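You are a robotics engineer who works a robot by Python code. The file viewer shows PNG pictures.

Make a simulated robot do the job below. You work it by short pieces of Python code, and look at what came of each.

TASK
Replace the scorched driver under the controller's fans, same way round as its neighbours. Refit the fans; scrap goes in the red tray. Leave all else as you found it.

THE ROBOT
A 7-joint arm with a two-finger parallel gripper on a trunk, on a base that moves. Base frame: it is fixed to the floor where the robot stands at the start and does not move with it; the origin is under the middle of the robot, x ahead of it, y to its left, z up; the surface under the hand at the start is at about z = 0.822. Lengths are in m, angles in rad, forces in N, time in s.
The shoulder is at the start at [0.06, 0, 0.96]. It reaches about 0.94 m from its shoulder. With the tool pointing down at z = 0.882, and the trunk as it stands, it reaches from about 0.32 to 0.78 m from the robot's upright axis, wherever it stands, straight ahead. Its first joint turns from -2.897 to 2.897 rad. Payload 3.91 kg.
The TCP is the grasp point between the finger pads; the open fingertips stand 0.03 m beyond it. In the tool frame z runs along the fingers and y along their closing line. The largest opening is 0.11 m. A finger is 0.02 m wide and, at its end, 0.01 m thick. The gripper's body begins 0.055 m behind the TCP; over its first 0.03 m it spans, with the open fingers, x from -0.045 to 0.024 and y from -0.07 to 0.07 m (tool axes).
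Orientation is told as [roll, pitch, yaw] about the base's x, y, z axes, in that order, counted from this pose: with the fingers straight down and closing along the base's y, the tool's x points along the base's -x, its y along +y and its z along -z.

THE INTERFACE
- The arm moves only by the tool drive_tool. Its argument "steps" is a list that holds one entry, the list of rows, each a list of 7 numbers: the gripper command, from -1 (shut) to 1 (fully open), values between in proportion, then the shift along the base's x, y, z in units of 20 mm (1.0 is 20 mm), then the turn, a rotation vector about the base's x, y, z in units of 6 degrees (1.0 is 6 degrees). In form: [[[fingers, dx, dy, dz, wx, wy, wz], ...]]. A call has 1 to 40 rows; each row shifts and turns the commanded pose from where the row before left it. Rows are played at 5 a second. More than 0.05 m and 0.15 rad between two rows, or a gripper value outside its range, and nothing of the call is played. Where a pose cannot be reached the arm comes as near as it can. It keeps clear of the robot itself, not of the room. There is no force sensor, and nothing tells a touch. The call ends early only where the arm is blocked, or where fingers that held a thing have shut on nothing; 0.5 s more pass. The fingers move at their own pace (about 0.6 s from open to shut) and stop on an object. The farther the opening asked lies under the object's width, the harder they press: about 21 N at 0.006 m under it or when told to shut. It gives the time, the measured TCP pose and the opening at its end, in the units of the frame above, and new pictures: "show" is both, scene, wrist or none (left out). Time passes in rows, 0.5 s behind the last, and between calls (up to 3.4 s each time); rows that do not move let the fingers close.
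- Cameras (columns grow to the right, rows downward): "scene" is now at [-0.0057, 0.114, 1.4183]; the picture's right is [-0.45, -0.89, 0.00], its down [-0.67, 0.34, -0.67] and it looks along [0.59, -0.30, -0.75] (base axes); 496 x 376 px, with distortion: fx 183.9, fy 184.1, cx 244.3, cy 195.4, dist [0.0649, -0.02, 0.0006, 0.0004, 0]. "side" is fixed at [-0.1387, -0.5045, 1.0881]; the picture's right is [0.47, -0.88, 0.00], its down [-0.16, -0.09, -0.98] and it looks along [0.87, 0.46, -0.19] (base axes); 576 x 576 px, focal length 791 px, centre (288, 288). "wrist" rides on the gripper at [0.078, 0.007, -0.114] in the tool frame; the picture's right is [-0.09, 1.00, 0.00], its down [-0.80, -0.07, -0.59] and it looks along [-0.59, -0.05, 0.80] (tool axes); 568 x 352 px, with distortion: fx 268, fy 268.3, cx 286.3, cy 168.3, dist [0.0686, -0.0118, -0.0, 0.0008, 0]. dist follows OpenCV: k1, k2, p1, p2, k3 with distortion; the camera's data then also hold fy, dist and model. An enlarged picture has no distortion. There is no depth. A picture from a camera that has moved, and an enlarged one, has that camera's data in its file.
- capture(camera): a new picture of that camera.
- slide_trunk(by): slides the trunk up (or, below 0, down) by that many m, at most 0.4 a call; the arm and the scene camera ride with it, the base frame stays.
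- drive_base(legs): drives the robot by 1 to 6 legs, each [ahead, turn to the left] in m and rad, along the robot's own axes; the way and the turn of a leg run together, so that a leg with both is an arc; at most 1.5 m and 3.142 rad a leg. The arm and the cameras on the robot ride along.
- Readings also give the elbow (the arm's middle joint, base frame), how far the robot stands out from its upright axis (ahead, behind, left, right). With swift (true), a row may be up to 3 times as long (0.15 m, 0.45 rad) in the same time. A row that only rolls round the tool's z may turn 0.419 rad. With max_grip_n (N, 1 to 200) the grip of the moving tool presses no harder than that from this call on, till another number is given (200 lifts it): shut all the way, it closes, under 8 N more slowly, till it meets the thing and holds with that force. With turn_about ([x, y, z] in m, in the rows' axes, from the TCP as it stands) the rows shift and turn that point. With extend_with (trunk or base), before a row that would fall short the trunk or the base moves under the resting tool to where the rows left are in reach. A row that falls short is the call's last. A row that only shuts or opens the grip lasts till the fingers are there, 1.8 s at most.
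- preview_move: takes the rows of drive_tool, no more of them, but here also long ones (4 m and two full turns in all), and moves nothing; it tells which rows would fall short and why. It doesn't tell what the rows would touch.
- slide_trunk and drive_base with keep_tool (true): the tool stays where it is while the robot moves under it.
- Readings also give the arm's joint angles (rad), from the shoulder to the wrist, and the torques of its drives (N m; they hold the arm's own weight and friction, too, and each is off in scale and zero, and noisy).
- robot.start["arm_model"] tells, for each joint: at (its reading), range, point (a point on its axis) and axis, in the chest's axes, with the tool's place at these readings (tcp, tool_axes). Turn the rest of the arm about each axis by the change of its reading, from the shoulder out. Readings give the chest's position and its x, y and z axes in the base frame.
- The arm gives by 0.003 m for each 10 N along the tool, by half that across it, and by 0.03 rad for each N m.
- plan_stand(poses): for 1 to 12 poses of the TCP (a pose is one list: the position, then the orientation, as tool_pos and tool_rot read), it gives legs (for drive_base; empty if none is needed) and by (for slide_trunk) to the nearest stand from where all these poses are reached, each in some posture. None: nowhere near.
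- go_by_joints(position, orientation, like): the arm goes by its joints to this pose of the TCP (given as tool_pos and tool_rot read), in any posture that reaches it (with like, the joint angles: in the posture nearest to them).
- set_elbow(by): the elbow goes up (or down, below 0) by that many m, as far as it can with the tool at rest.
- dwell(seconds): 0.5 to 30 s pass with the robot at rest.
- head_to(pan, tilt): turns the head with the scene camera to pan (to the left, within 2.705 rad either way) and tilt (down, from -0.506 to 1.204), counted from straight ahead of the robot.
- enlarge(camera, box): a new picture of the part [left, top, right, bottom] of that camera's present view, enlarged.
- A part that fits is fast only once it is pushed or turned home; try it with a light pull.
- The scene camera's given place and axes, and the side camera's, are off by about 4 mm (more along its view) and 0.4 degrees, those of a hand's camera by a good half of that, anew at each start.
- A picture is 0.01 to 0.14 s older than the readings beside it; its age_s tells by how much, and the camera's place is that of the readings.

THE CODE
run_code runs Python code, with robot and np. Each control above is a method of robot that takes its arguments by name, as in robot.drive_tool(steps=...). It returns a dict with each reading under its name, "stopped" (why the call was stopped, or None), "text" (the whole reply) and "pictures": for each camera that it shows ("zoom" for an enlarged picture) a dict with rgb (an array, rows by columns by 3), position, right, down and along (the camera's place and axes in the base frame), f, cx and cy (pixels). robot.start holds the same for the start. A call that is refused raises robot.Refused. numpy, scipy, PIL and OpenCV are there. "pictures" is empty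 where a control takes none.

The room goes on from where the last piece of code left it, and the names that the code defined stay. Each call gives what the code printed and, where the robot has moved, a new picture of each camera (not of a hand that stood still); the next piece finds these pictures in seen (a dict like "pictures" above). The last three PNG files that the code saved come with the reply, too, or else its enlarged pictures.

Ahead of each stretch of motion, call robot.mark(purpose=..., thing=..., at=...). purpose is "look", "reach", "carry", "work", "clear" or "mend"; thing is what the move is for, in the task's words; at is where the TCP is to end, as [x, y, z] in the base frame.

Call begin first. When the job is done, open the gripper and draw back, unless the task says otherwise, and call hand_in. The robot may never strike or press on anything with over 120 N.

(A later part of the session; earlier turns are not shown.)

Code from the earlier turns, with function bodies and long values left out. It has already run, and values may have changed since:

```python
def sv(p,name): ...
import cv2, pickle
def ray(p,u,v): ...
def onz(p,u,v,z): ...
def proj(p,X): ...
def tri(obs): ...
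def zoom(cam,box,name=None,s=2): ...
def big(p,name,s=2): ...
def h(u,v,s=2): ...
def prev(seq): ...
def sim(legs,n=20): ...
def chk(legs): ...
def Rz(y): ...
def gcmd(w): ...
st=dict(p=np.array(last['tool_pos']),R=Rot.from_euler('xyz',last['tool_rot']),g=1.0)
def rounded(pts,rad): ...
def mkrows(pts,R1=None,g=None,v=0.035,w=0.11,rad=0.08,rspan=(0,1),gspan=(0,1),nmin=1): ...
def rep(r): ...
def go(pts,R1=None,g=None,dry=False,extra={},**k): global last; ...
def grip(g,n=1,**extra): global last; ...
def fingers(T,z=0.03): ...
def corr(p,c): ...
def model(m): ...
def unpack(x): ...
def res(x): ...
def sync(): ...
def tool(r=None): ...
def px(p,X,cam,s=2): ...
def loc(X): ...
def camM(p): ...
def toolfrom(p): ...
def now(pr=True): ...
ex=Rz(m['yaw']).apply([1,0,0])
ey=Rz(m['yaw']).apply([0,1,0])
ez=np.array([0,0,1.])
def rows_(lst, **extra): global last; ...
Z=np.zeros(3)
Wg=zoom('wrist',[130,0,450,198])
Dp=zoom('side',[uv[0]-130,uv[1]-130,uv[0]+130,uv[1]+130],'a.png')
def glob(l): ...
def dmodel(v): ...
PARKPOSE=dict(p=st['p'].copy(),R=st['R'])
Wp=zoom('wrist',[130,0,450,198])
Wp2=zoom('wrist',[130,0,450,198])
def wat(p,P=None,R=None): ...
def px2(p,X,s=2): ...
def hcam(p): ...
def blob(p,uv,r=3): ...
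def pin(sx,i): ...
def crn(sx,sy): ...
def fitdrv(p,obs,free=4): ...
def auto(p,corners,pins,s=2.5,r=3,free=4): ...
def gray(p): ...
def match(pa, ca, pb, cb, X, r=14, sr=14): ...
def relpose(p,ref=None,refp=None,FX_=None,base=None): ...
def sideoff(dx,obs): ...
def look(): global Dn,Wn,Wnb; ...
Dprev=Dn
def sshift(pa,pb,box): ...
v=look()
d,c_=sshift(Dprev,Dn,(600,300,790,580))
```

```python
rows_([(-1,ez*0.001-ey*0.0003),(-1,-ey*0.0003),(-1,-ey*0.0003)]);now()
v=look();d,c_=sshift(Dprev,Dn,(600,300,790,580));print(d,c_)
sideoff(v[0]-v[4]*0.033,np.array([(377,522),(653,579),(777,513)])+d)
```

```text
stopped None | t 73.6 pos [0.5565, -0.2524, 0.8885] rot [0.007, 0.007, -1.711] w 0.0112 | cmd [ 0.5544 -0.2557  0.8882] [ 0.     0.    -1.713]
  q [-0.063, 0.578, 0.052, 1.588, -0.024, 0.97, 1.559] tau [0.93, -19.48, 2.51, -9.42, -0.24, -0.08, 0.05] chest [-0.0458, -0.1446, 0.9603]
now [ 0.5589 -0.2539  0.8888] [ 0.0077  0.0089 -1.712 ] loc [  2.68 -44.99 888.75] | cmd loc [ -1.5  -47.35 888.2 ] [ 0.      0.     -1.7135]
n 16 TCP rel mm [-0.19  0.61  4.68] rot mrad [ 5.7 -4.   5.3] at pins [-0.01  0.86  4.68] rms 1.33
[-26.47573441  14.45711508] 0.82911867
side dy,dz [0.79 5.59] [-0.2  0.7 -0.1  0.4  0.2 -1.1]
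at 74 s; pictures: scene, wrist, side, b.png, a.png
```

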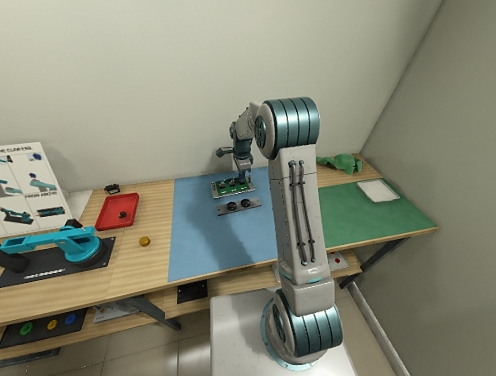

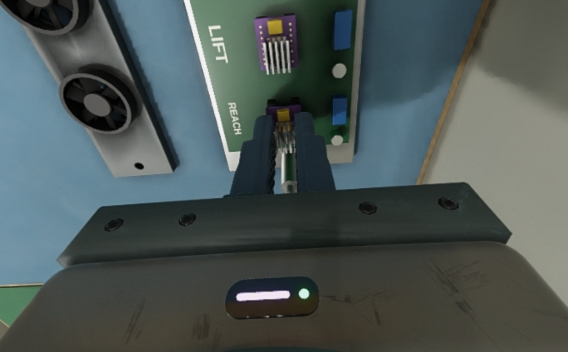

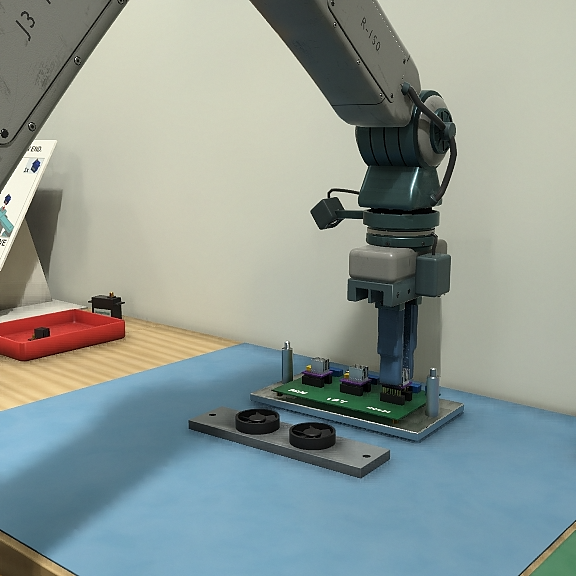

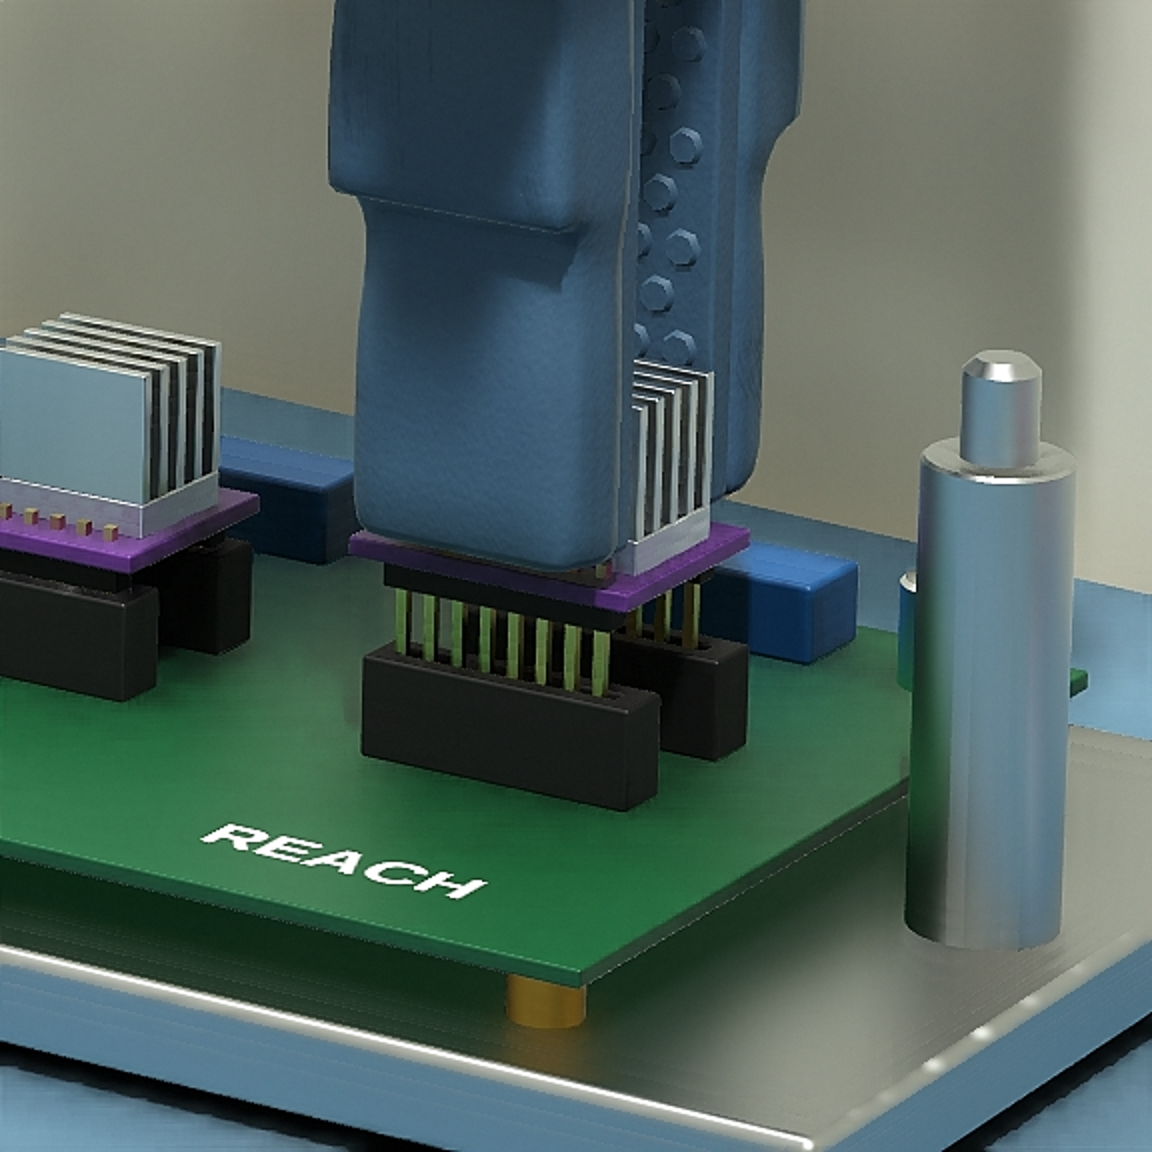

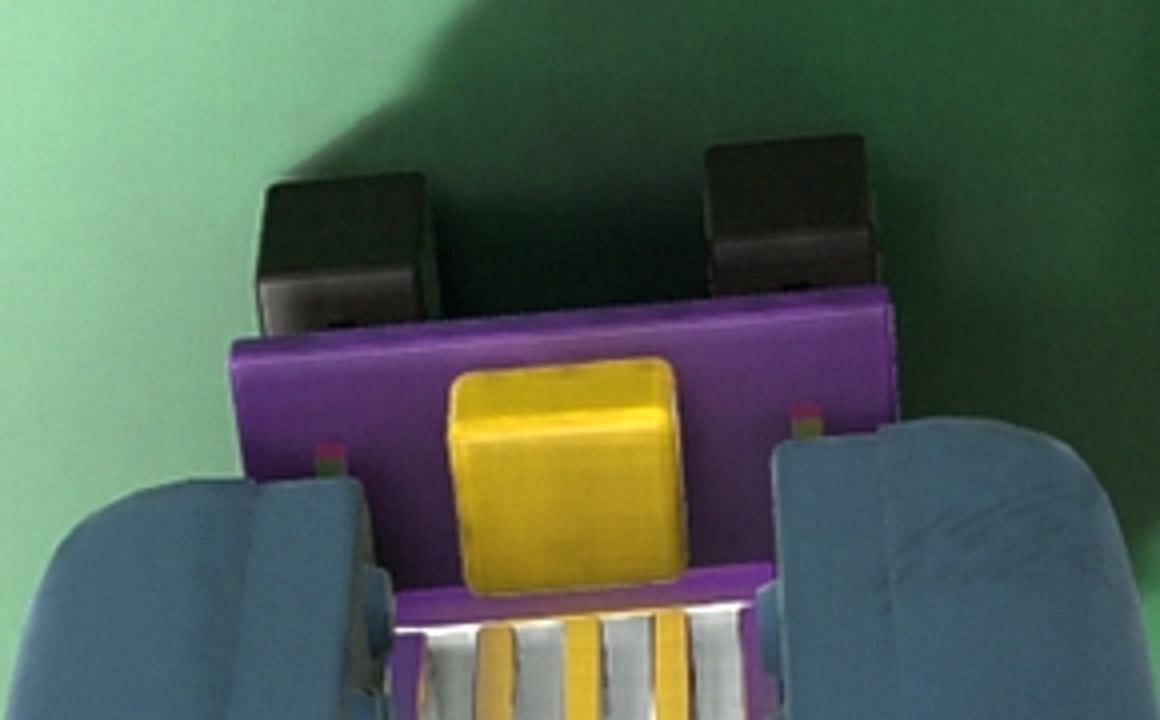

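```python
rows_([(-1,-ey*0.0003),(-1,-ey*0.0002-ez*0.0003)]);now()
v=look();d,c_=sshift(Dprev,Dn,(600,300,790,580));print(d,c_)
sideoff(v[0]-v[4]*0.033,np.array([(377,522),(653,579),(777,513)])+d)
```

```text
stopped None | t 74.1 pos [0.5565, -0.2527, 0.8882] rot [0.007, 0.009, -1.711] w 0.0112 | cmd [ 0.5543 -0.2562  0.8879] [ 0.     0.    -1.713]
  q [-0.061, 0.578, 0.052, 1.59, -0.024, 0.969, 1.559] tau [0.76, -19.22, 2.34, -9.53, -0.27, 0.06, 0.05] chest [-0.0458, -0.1446, 0.9603]
now [ 0.5593 -0.254   0.8898] [ 0.0099  0.0108 -1.7099] loc [  3.12 -44.99 889.8 ] | cmd loc [ -1.5  -47.85 887.9 ] [ 0.      0.     -1.7135]
n 16 TCP rel mm [-0.21  0.35  4.57] rot mrad [ 6.5 -5.5  5.7] at pins [0.02 0.63 4.57] rms 0.9
[-22.39421186  19.4743247 ] 0.80466676
side dy,dz [0.43 5.23] [-0.2  0.7  0.   0.5  0.2 -1.2]
at 74 s; pictures: scene, wrist, side, b.png, a.png
```

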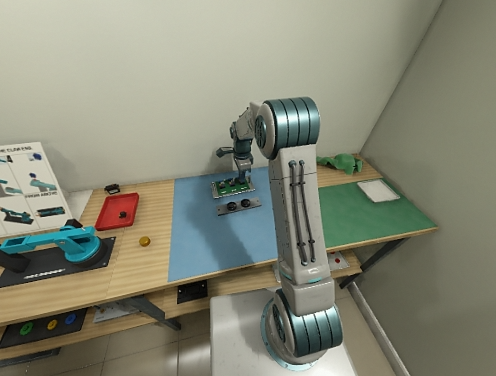

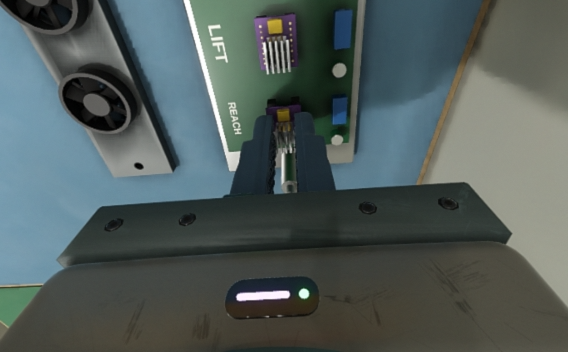

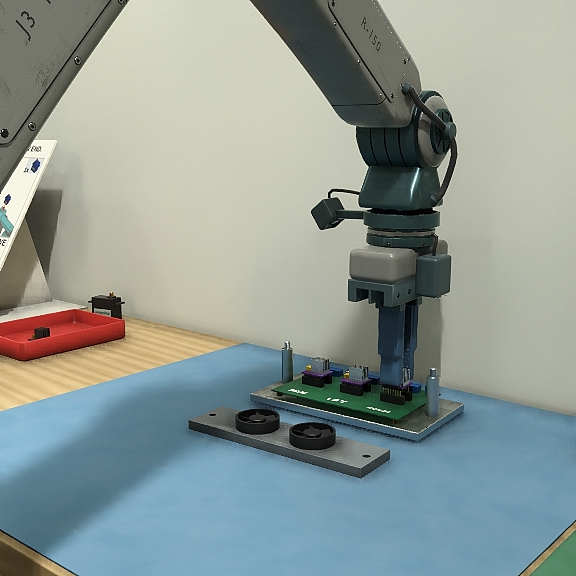

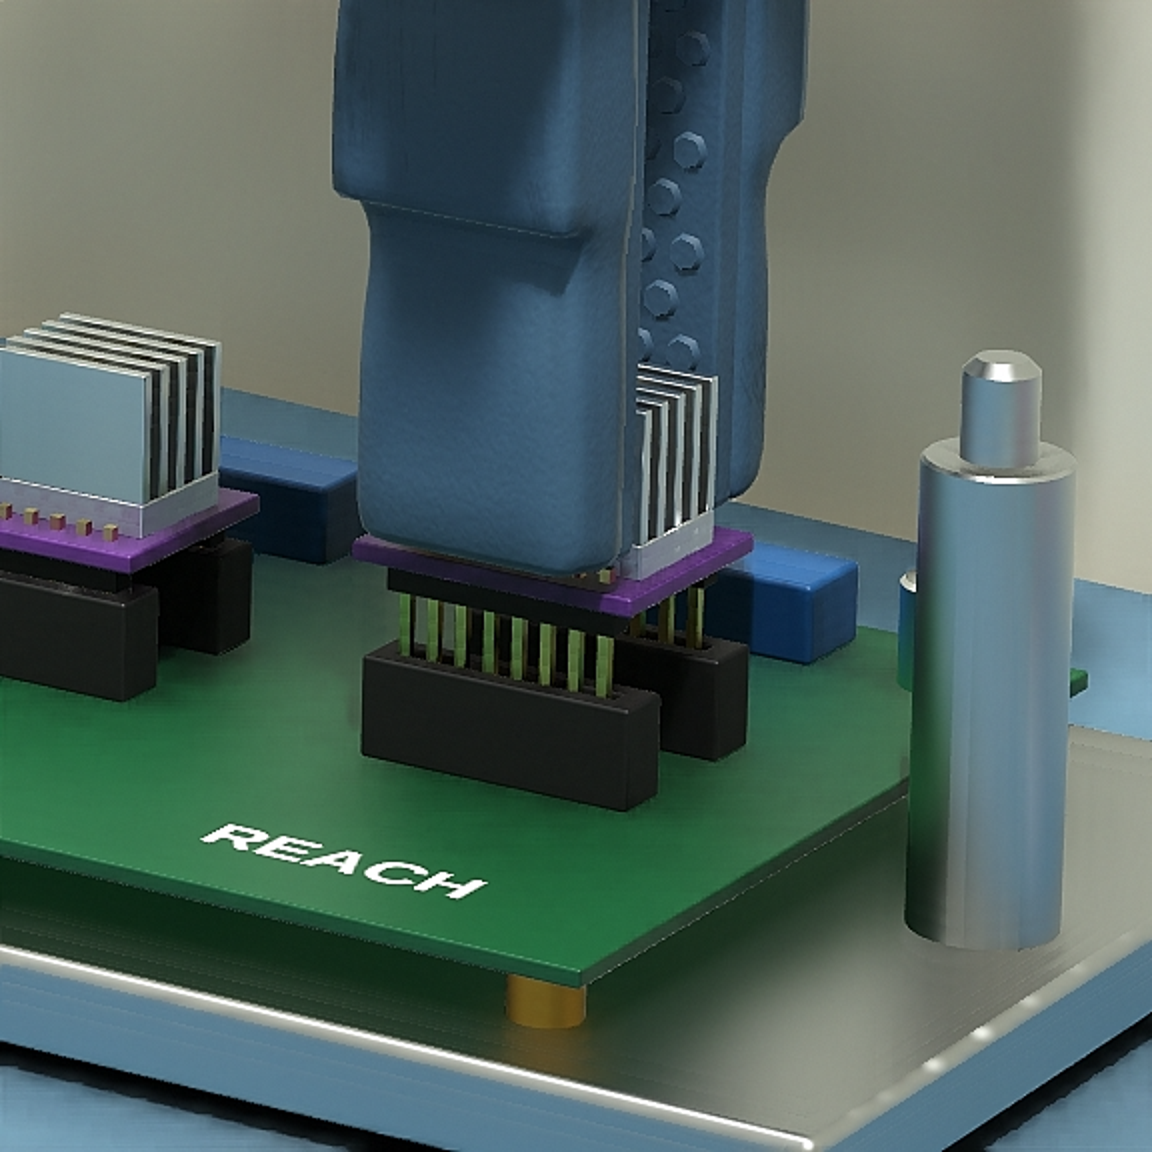

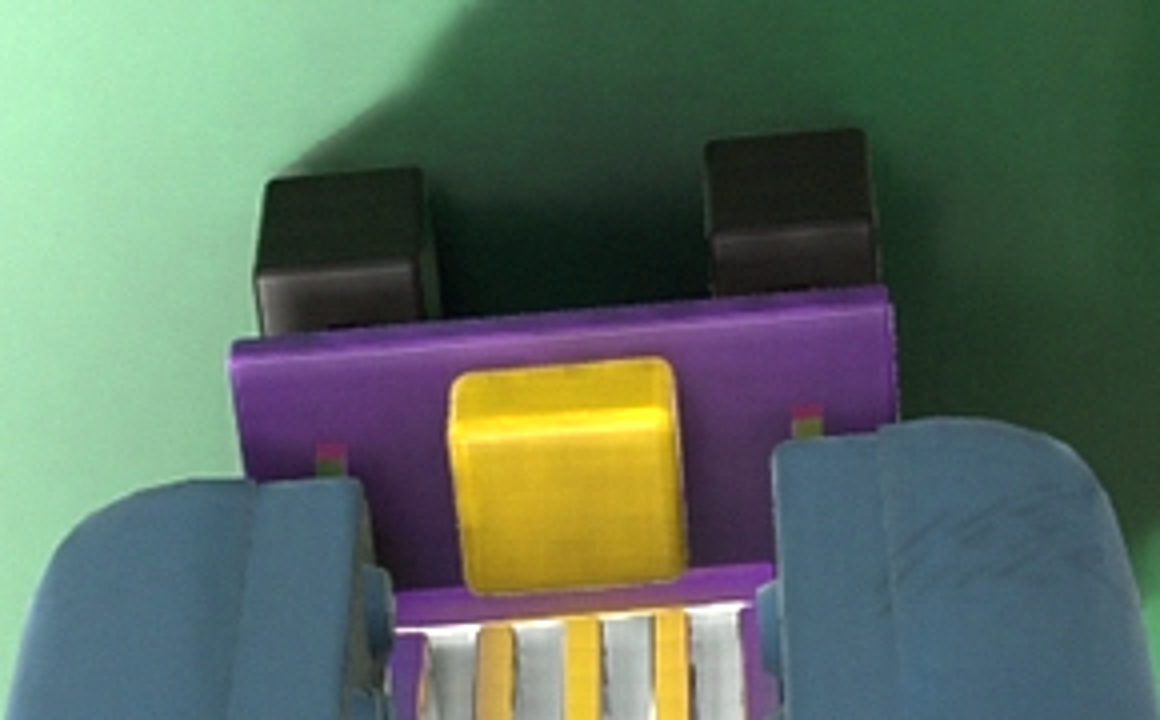

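```python
rows_([(-1,-ez*0.001)]*4);now()
Dq=Dn;dq=d.copy()
v=look();d,c_=sshift(Dq,Dn,(600,330,760,600));d=d+dq;print(d,c_)
sideoff(v[0]-v[4]*0.033,np.array([(377,522),(653,579),(777,513)])+d)
```

```text
stopped None | t 75.2 pos [0.5565, -0.2545, 0.8867] rot [0.007, 0.007, -1.712] w 0.0112 | cmd [ 0.5543 -0.2562  0.8839] [ 0.     0.    -1.713]
  q [-0.063, 0.581, 0.052, 1.59, -0.024, 0.963, 1.559] tau [0.44, -16.31, 2.41, -7.92, -0.21, -0.14, 0.08] chest [-0.0461, -0.1445, 0.9603]
now [ 0.5592 -0.2555  0.8866] [ 0.009   0.0089 -1.7118] loc [  3.26 -46.46 886.55] | cmd loc [ -1.5  -47.85 883.9 ] [ 0.      0.     -1.7135]
n 16 TCP rel mm [-0.21 -0.1   2.73] rot mrad [ 6.5 -5.6  5.3] at pins [0.04 0.18 2.73] rms 1.63
[-18.36559199  41.81926924] 0.89316535
side dy,dz [0.03 3.46] [-0.2  0.5  0.   0.8  0.1 -1.3]
at 75 s; pictures: scene, wrist, side, b.png, a.png
```

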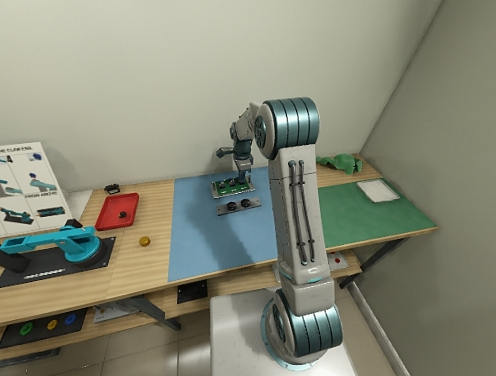

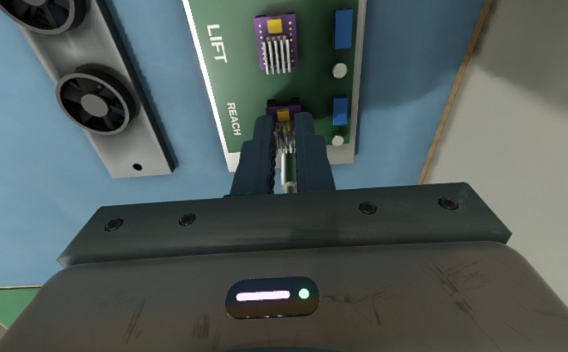

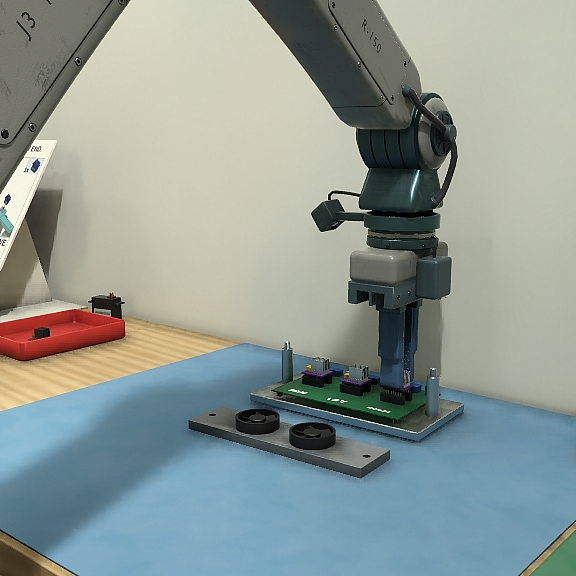

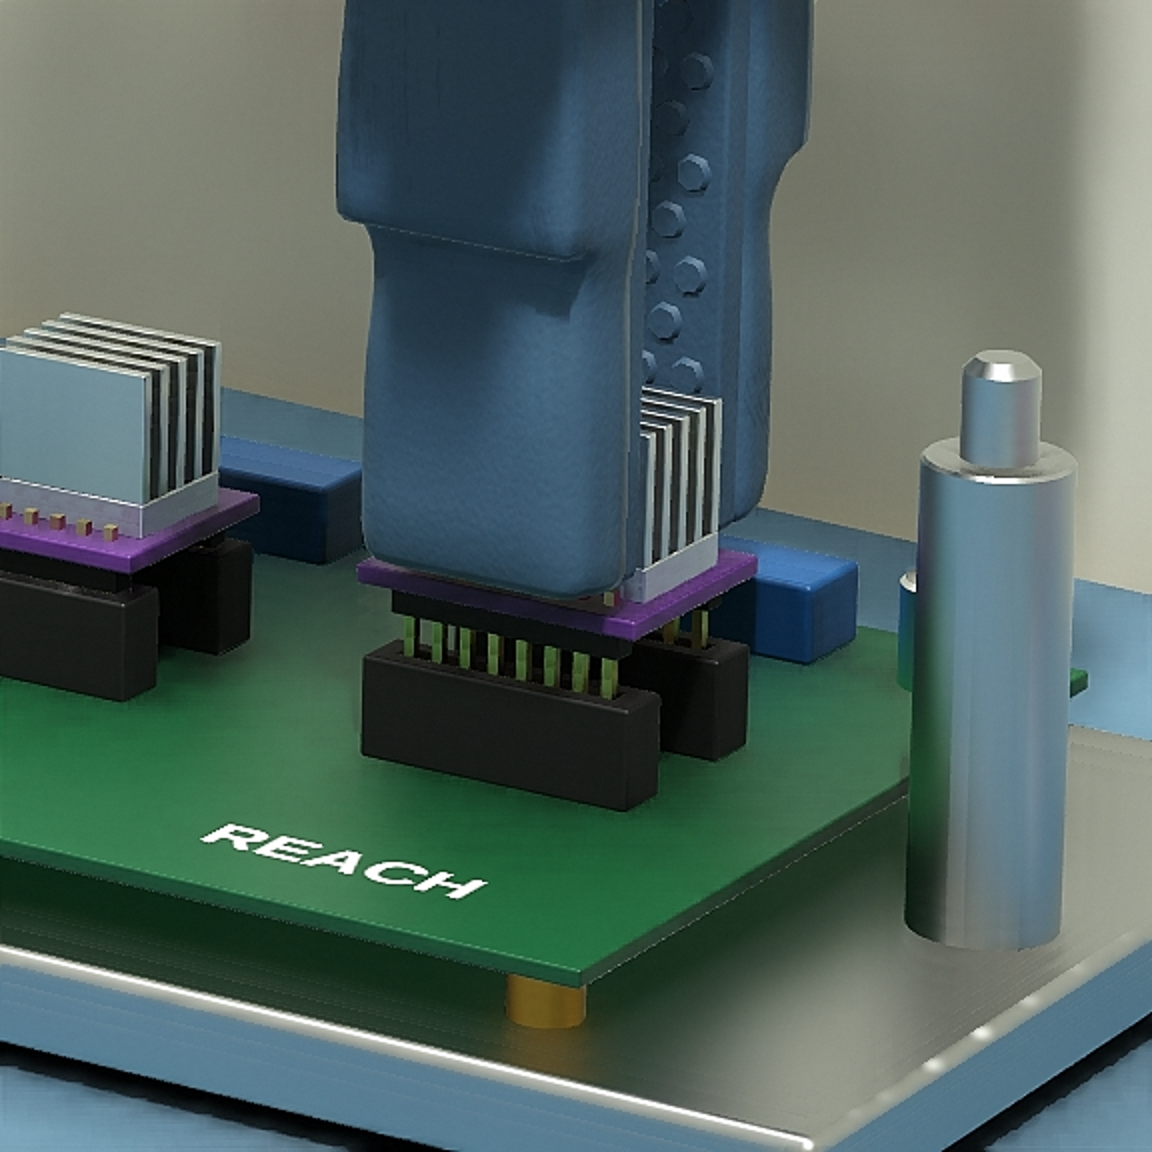

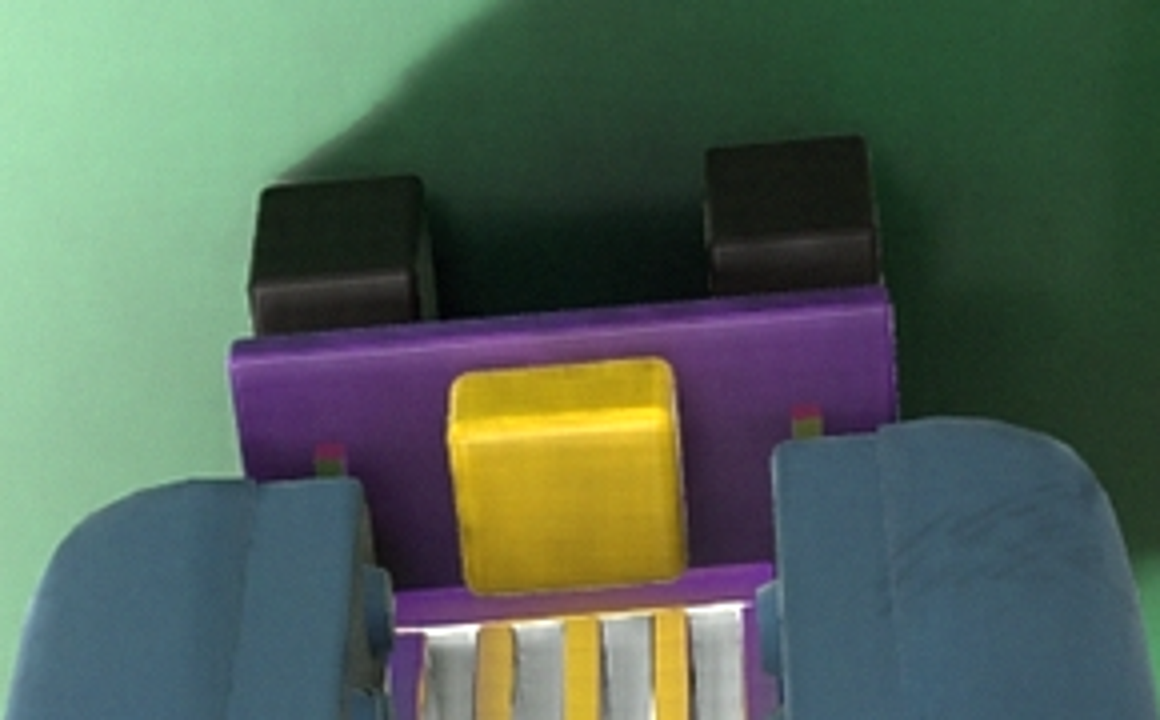

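```python
rows_([(-1,-ez*0.0014+ey*0.00012+ex*0.00006)]*5);now()
Dq=Dn;dq=d.copy()
v=look();d,c_=sshift(Dq,Dn,(640,380,760,620));d=d+dq;print(d,c_)
sideoff(v[0]-v[4]*0.033,np.array([(377,522),(653,579),(777,513)])+d)
```

```text
stopped None | t 76.5 pos [0.5557, -0.2546, 0.883] rot [0.005, 0.005, -1.713] w 0.0112 | cmd [ 0.5547 -0.2556  0.8769] [ 0.     0.    -1.713]
  q [-0.066, 0.59, 0.049, 1.588, -0.028, 0.96, 1.562] tau [-0.08, -11.07, 2.77, -5.85, 0.0, -0.82, 0.06] chest [-0.0466, -0.1445, 0.96]
now [ 0.5588 -0.2541  0.8837] [ 0.0058  0.004  -1.7131] loc [  2.63 -45.22 883.74] | cmd loc [ -1.2  -47.25 876.9 ] [ 0.      0.     -1.7135]
n 16 TCP rel mm [-0.09  0.03 -0.63] rot mrad [ 4.4 -3.4  4.7] at pins [ 0.06  0.22 -0.63] rms 2.02
[-20.37152722  83.81314357] 0.9306158
side dy,dz [ 0.13 -0.04] [ 0.   0.3 -0.   1.3 -0.  -1.7]
at 77 s; pictures: scene, wrist, side, b.png, a.png
```

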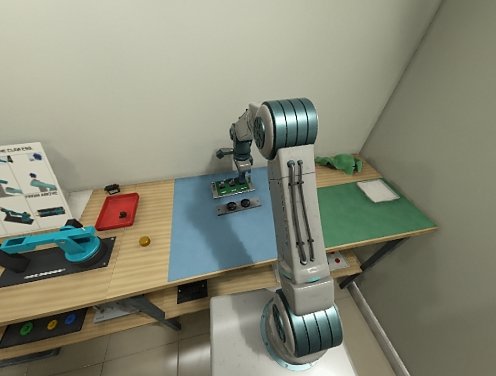

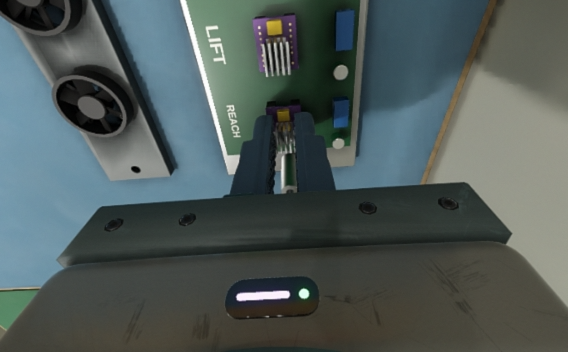

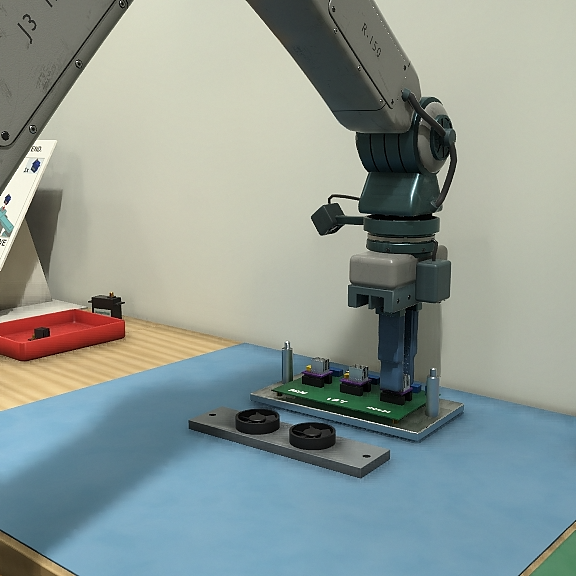

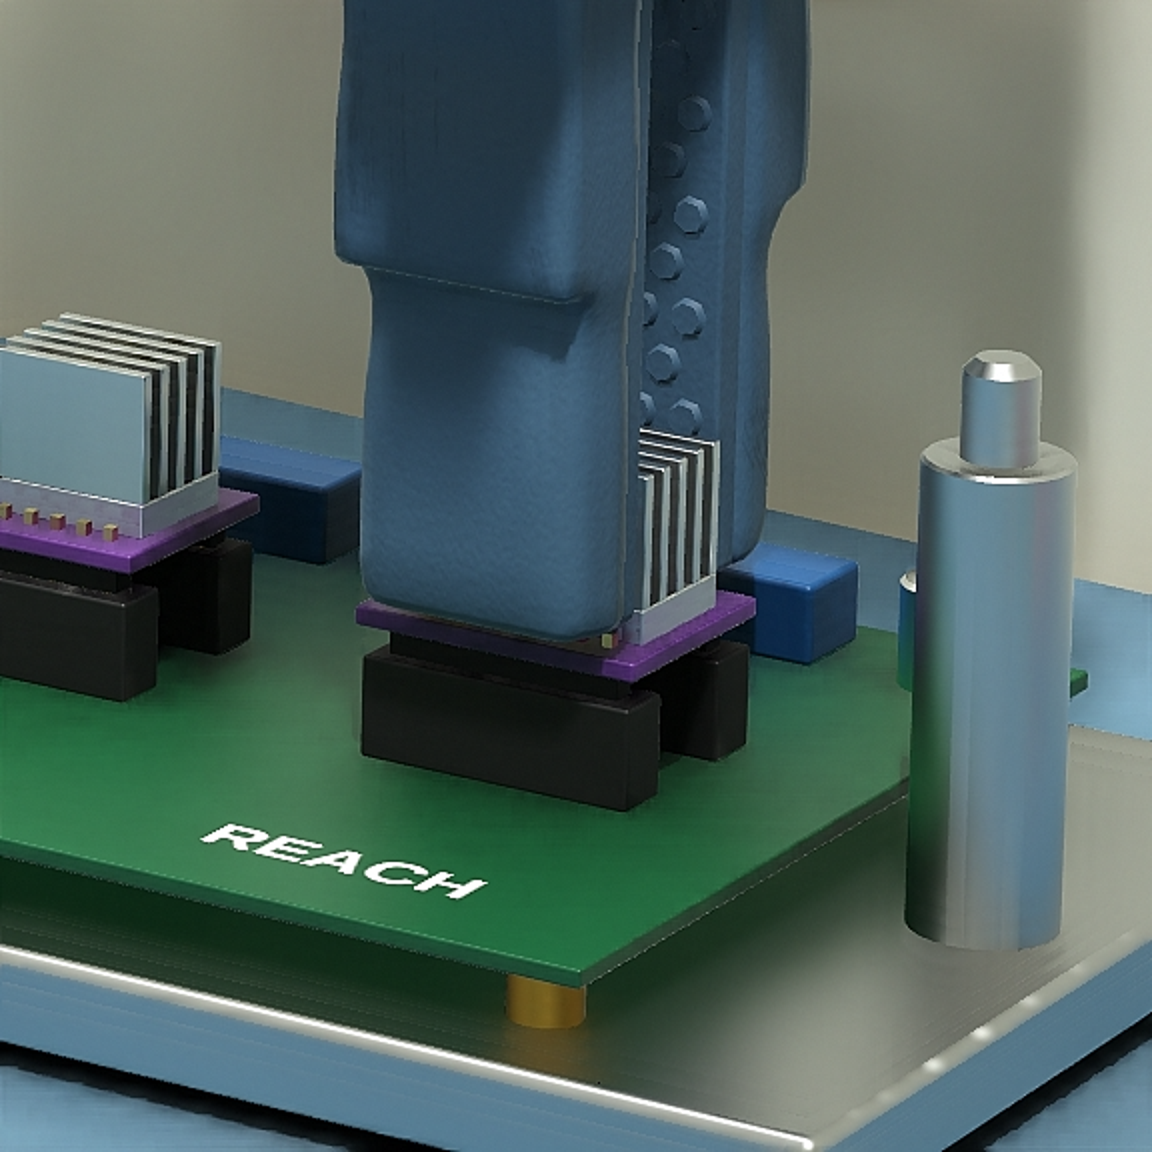

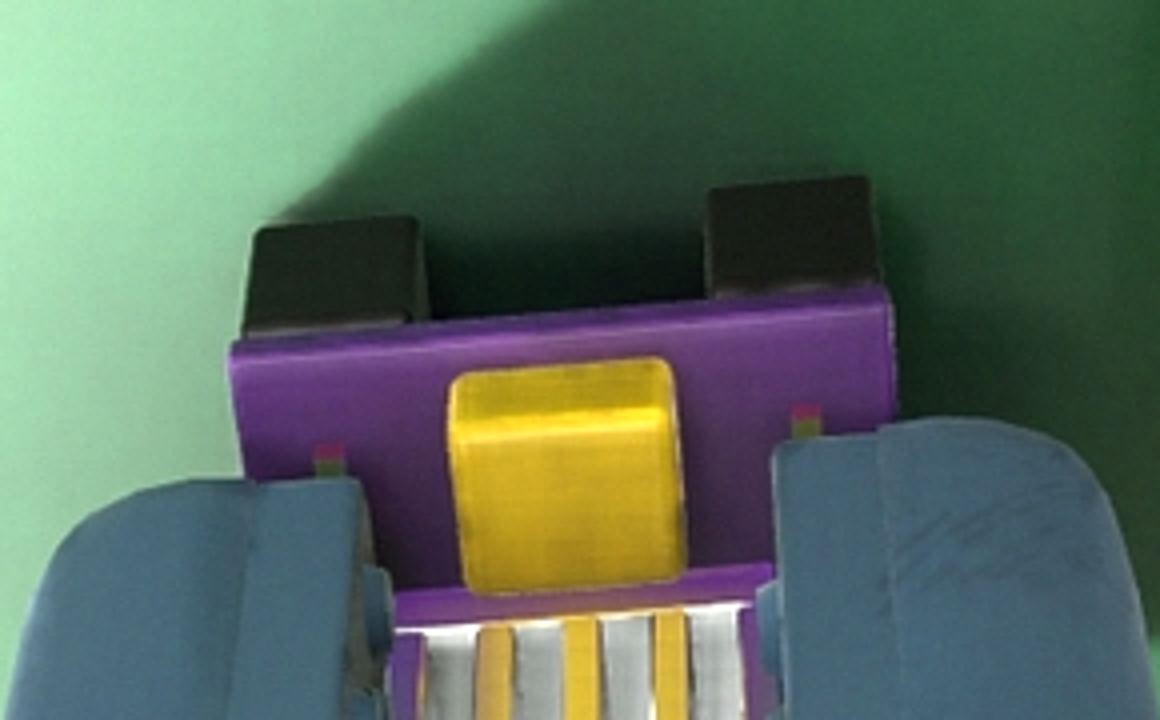

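```python
rows_([(-1,ez*0.003),(-1,ez*0.003),(-1,ez*0.0016),(-1,ez*0.0007)]);now()
Dq=Dn;dq=d.copy()
v=look();d,c_=sshift(Dq,Dn,(640,420,760,660));d=d+dq;print(d,c_)
sideoff(v[0]-v[4]*0.033,np.array([(377,522),(653,579),(777,513)])+d)
```

```text
stopped None | t 77.6 pos [0.5558, -0.2546, 0.8831] rot [0.001, 0.0, -1.711] w 0.0112 | cmd [ 0.5547 -0.2556  0.8852] [ 0.     0.    -1.713]
  q [-0.068, 0.586, 0.047, 1.59, -0.028, 0.965, 1.562] tau [0.56, -21.92, 3.05, -13.67, -0.05, -0.52, 0.03] chest [-0.044, -0.1427, 0.9607]
now [ 0.5593 -0.2556  0.8826] [ 0.0045  0.003  -1.7119] loc [  3.36 -46.64 882.63] | cmd loc [ -1.2  -47.25 885.2 ] [ 0.      0.     -1.7135]
n 16 TCP rel mm [-0.01  0.12 -0.56] rot mrad [ 2.3 -1.1  4.6] at pins [ 0.03  0.22 -0.56] rms 0.4
[-20.81289428  82.56483479] 0.8744871
side dy,dz [0.17 0.05] [ 0.   0.3 -0.   1.3 -0.  -1.7]
at 78 s; pictures: scene, wrist, side, b.png, a.png
```

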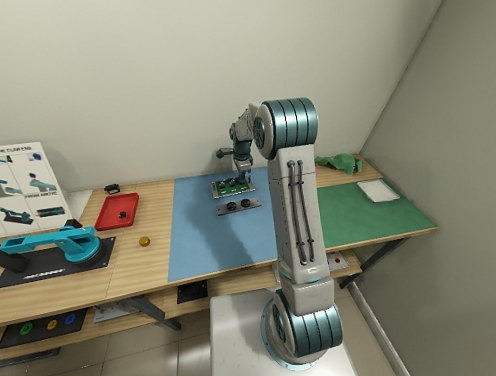

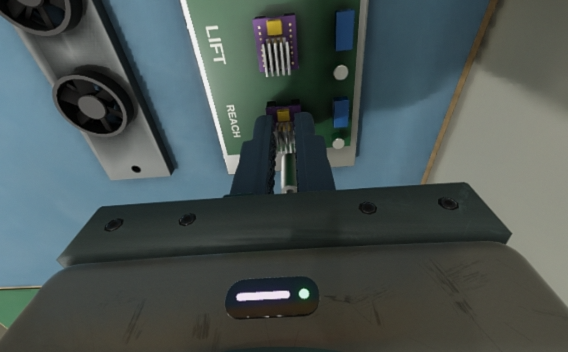

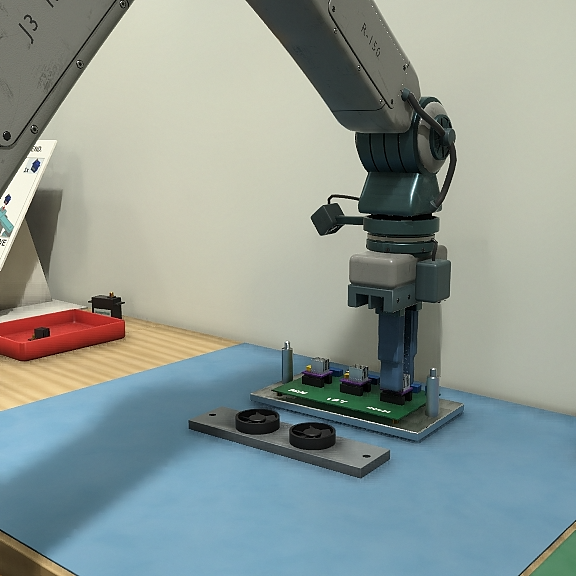

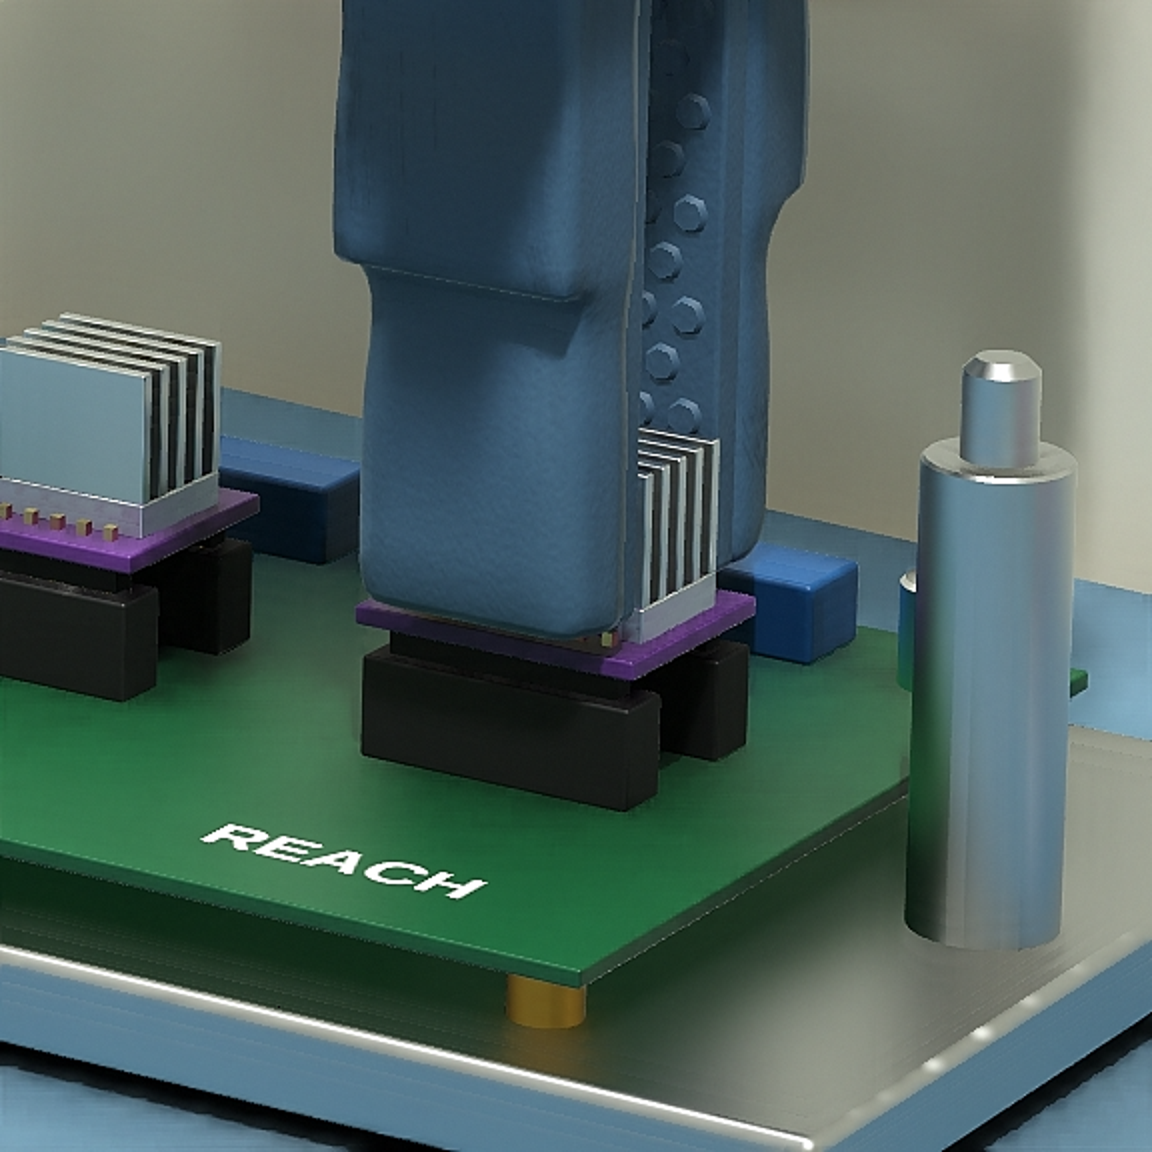

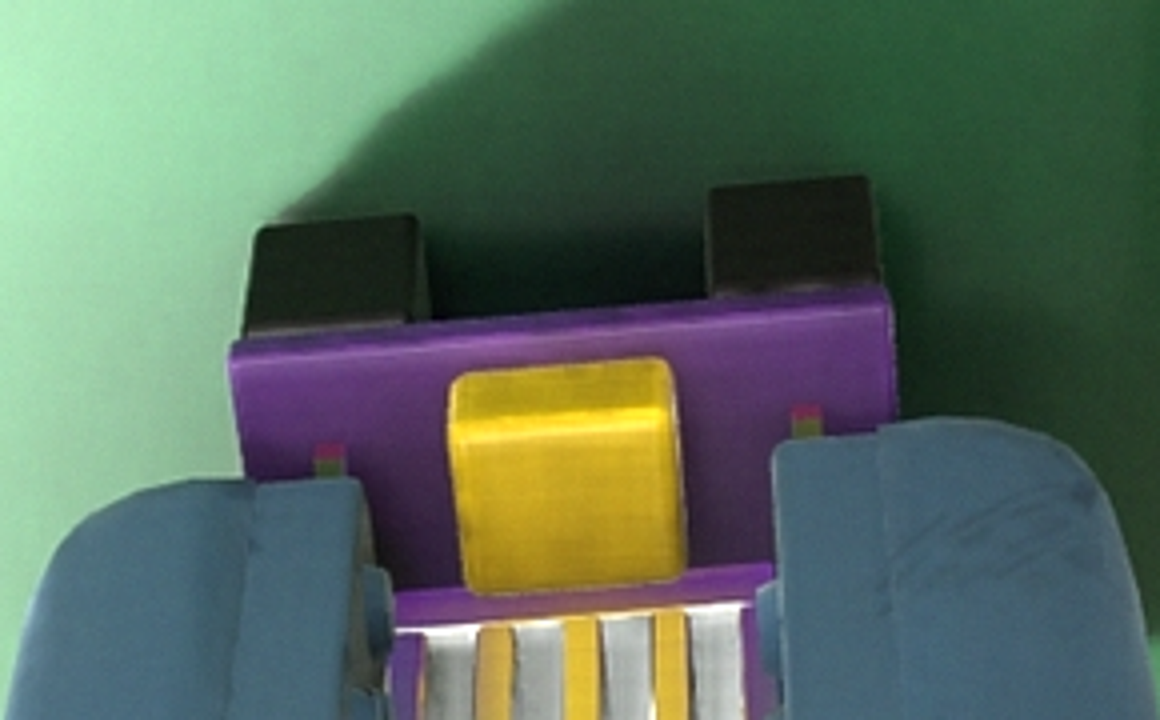

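```python
robot.mark(purpose='clear',thing="new driver",at=list(map(float,st['p'])))
rows_([(-1,-ez*0.0009),(gcmd(0.026),Z)])
robot.mark(purpose='reach',thing="controller's fans",at=list(map(float,PARKPOSE['p'])))
a=st['p'].copy();a[2]=0.925;b=PARKPOSE['p']-ex*0.0008;b[2]=0.925
go([a,b,PARKPOSE['p']-ex*0.0008+ez*0.0005],PARKPOSE['R'],g=gcmd(0.062),v=0.022,rad=0.03,gspan=(0.15,0.6));now()
Wq=zoom('wrist',[130,0,450,198],'a.png',2.5);Dr=zoom('side',[300,320,420,440],'b.png')
uv=[284.2,438.75];Dp2=zoom('side',[uv[0]-130,uv[1]-130,uv[0]+130,uv[1]+130],'c.png')
bx=[int(x*0.8) for x in (560,290,770,500)]
print('held->released',sshift(Wp,Wp2,bx),'held->now',sshift(Wp,Wq,bx),'seated->held',sshift(Wg,Wp,bx))
print('plate',sshift(Dp,Dp2,(850,600,1070,730)),'hand',sshift(Dp,Dp2,(290,100,620,300)))
```

```text
stopped None | t 78.3 pos [0.5562, -0.2544, 0.8832] rot [0.0, 0.002, -1.711] w 0.0264 | cmd [ 0.5547 -0.2556  0.8843] [ 0.     0.    -1.713]
  q [-0.068, 0.588, 0.047, 1.587, -0.028, 0.967, 1.562] tau [0.21, -20.6, 2.77, -11.61, -0.11, -0.03, 0.09] chest [-0.044, -0.1427, 0.9608]
stopped None | t 81.3 pos [0.4455, -0.1902, 0.8524] rot [0.006, 0.005, -1.713] w 0.0616 | cmd [ 0.4437 -0.1919  0.8536] [ 0.     0.    -1.713]
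  q [-0.126, 0.38, 0.091, 2.054, -0.049, 0.7, 1.686] tau [0.19, -16.27, 2.55, -9.04, -0.11, -0.15, 0.07] chest [-0.044, -0.1427, 0.9605]
now [ 0.4484 -0.1914  0.8531] [ 0.007   0.0045 -1.7127] loc [-115.59    1.17  853.1 ] | cmd loc [-120.13    0.    853.6 ] [ 0.      0.     -1.7135]
held->released (array([-0.26608339, -1.18538809]), np.float32(0.97295386)) held->now (array([ 3.43806386, -3.04077768]), np.float32(0.95302373)) seated->held (array([ 0.36307821, -0.60480666]), np.float32(0.66916263))
plate (array([-0.08483201,  2.7974025 ]), np.float32(0.96634865)) hand (array([-1.63902834,  6.09196243]), np.float32(0.78183115))
at 81 s; pictures: scene, wrist, side, a.png, b.png, c.png
```

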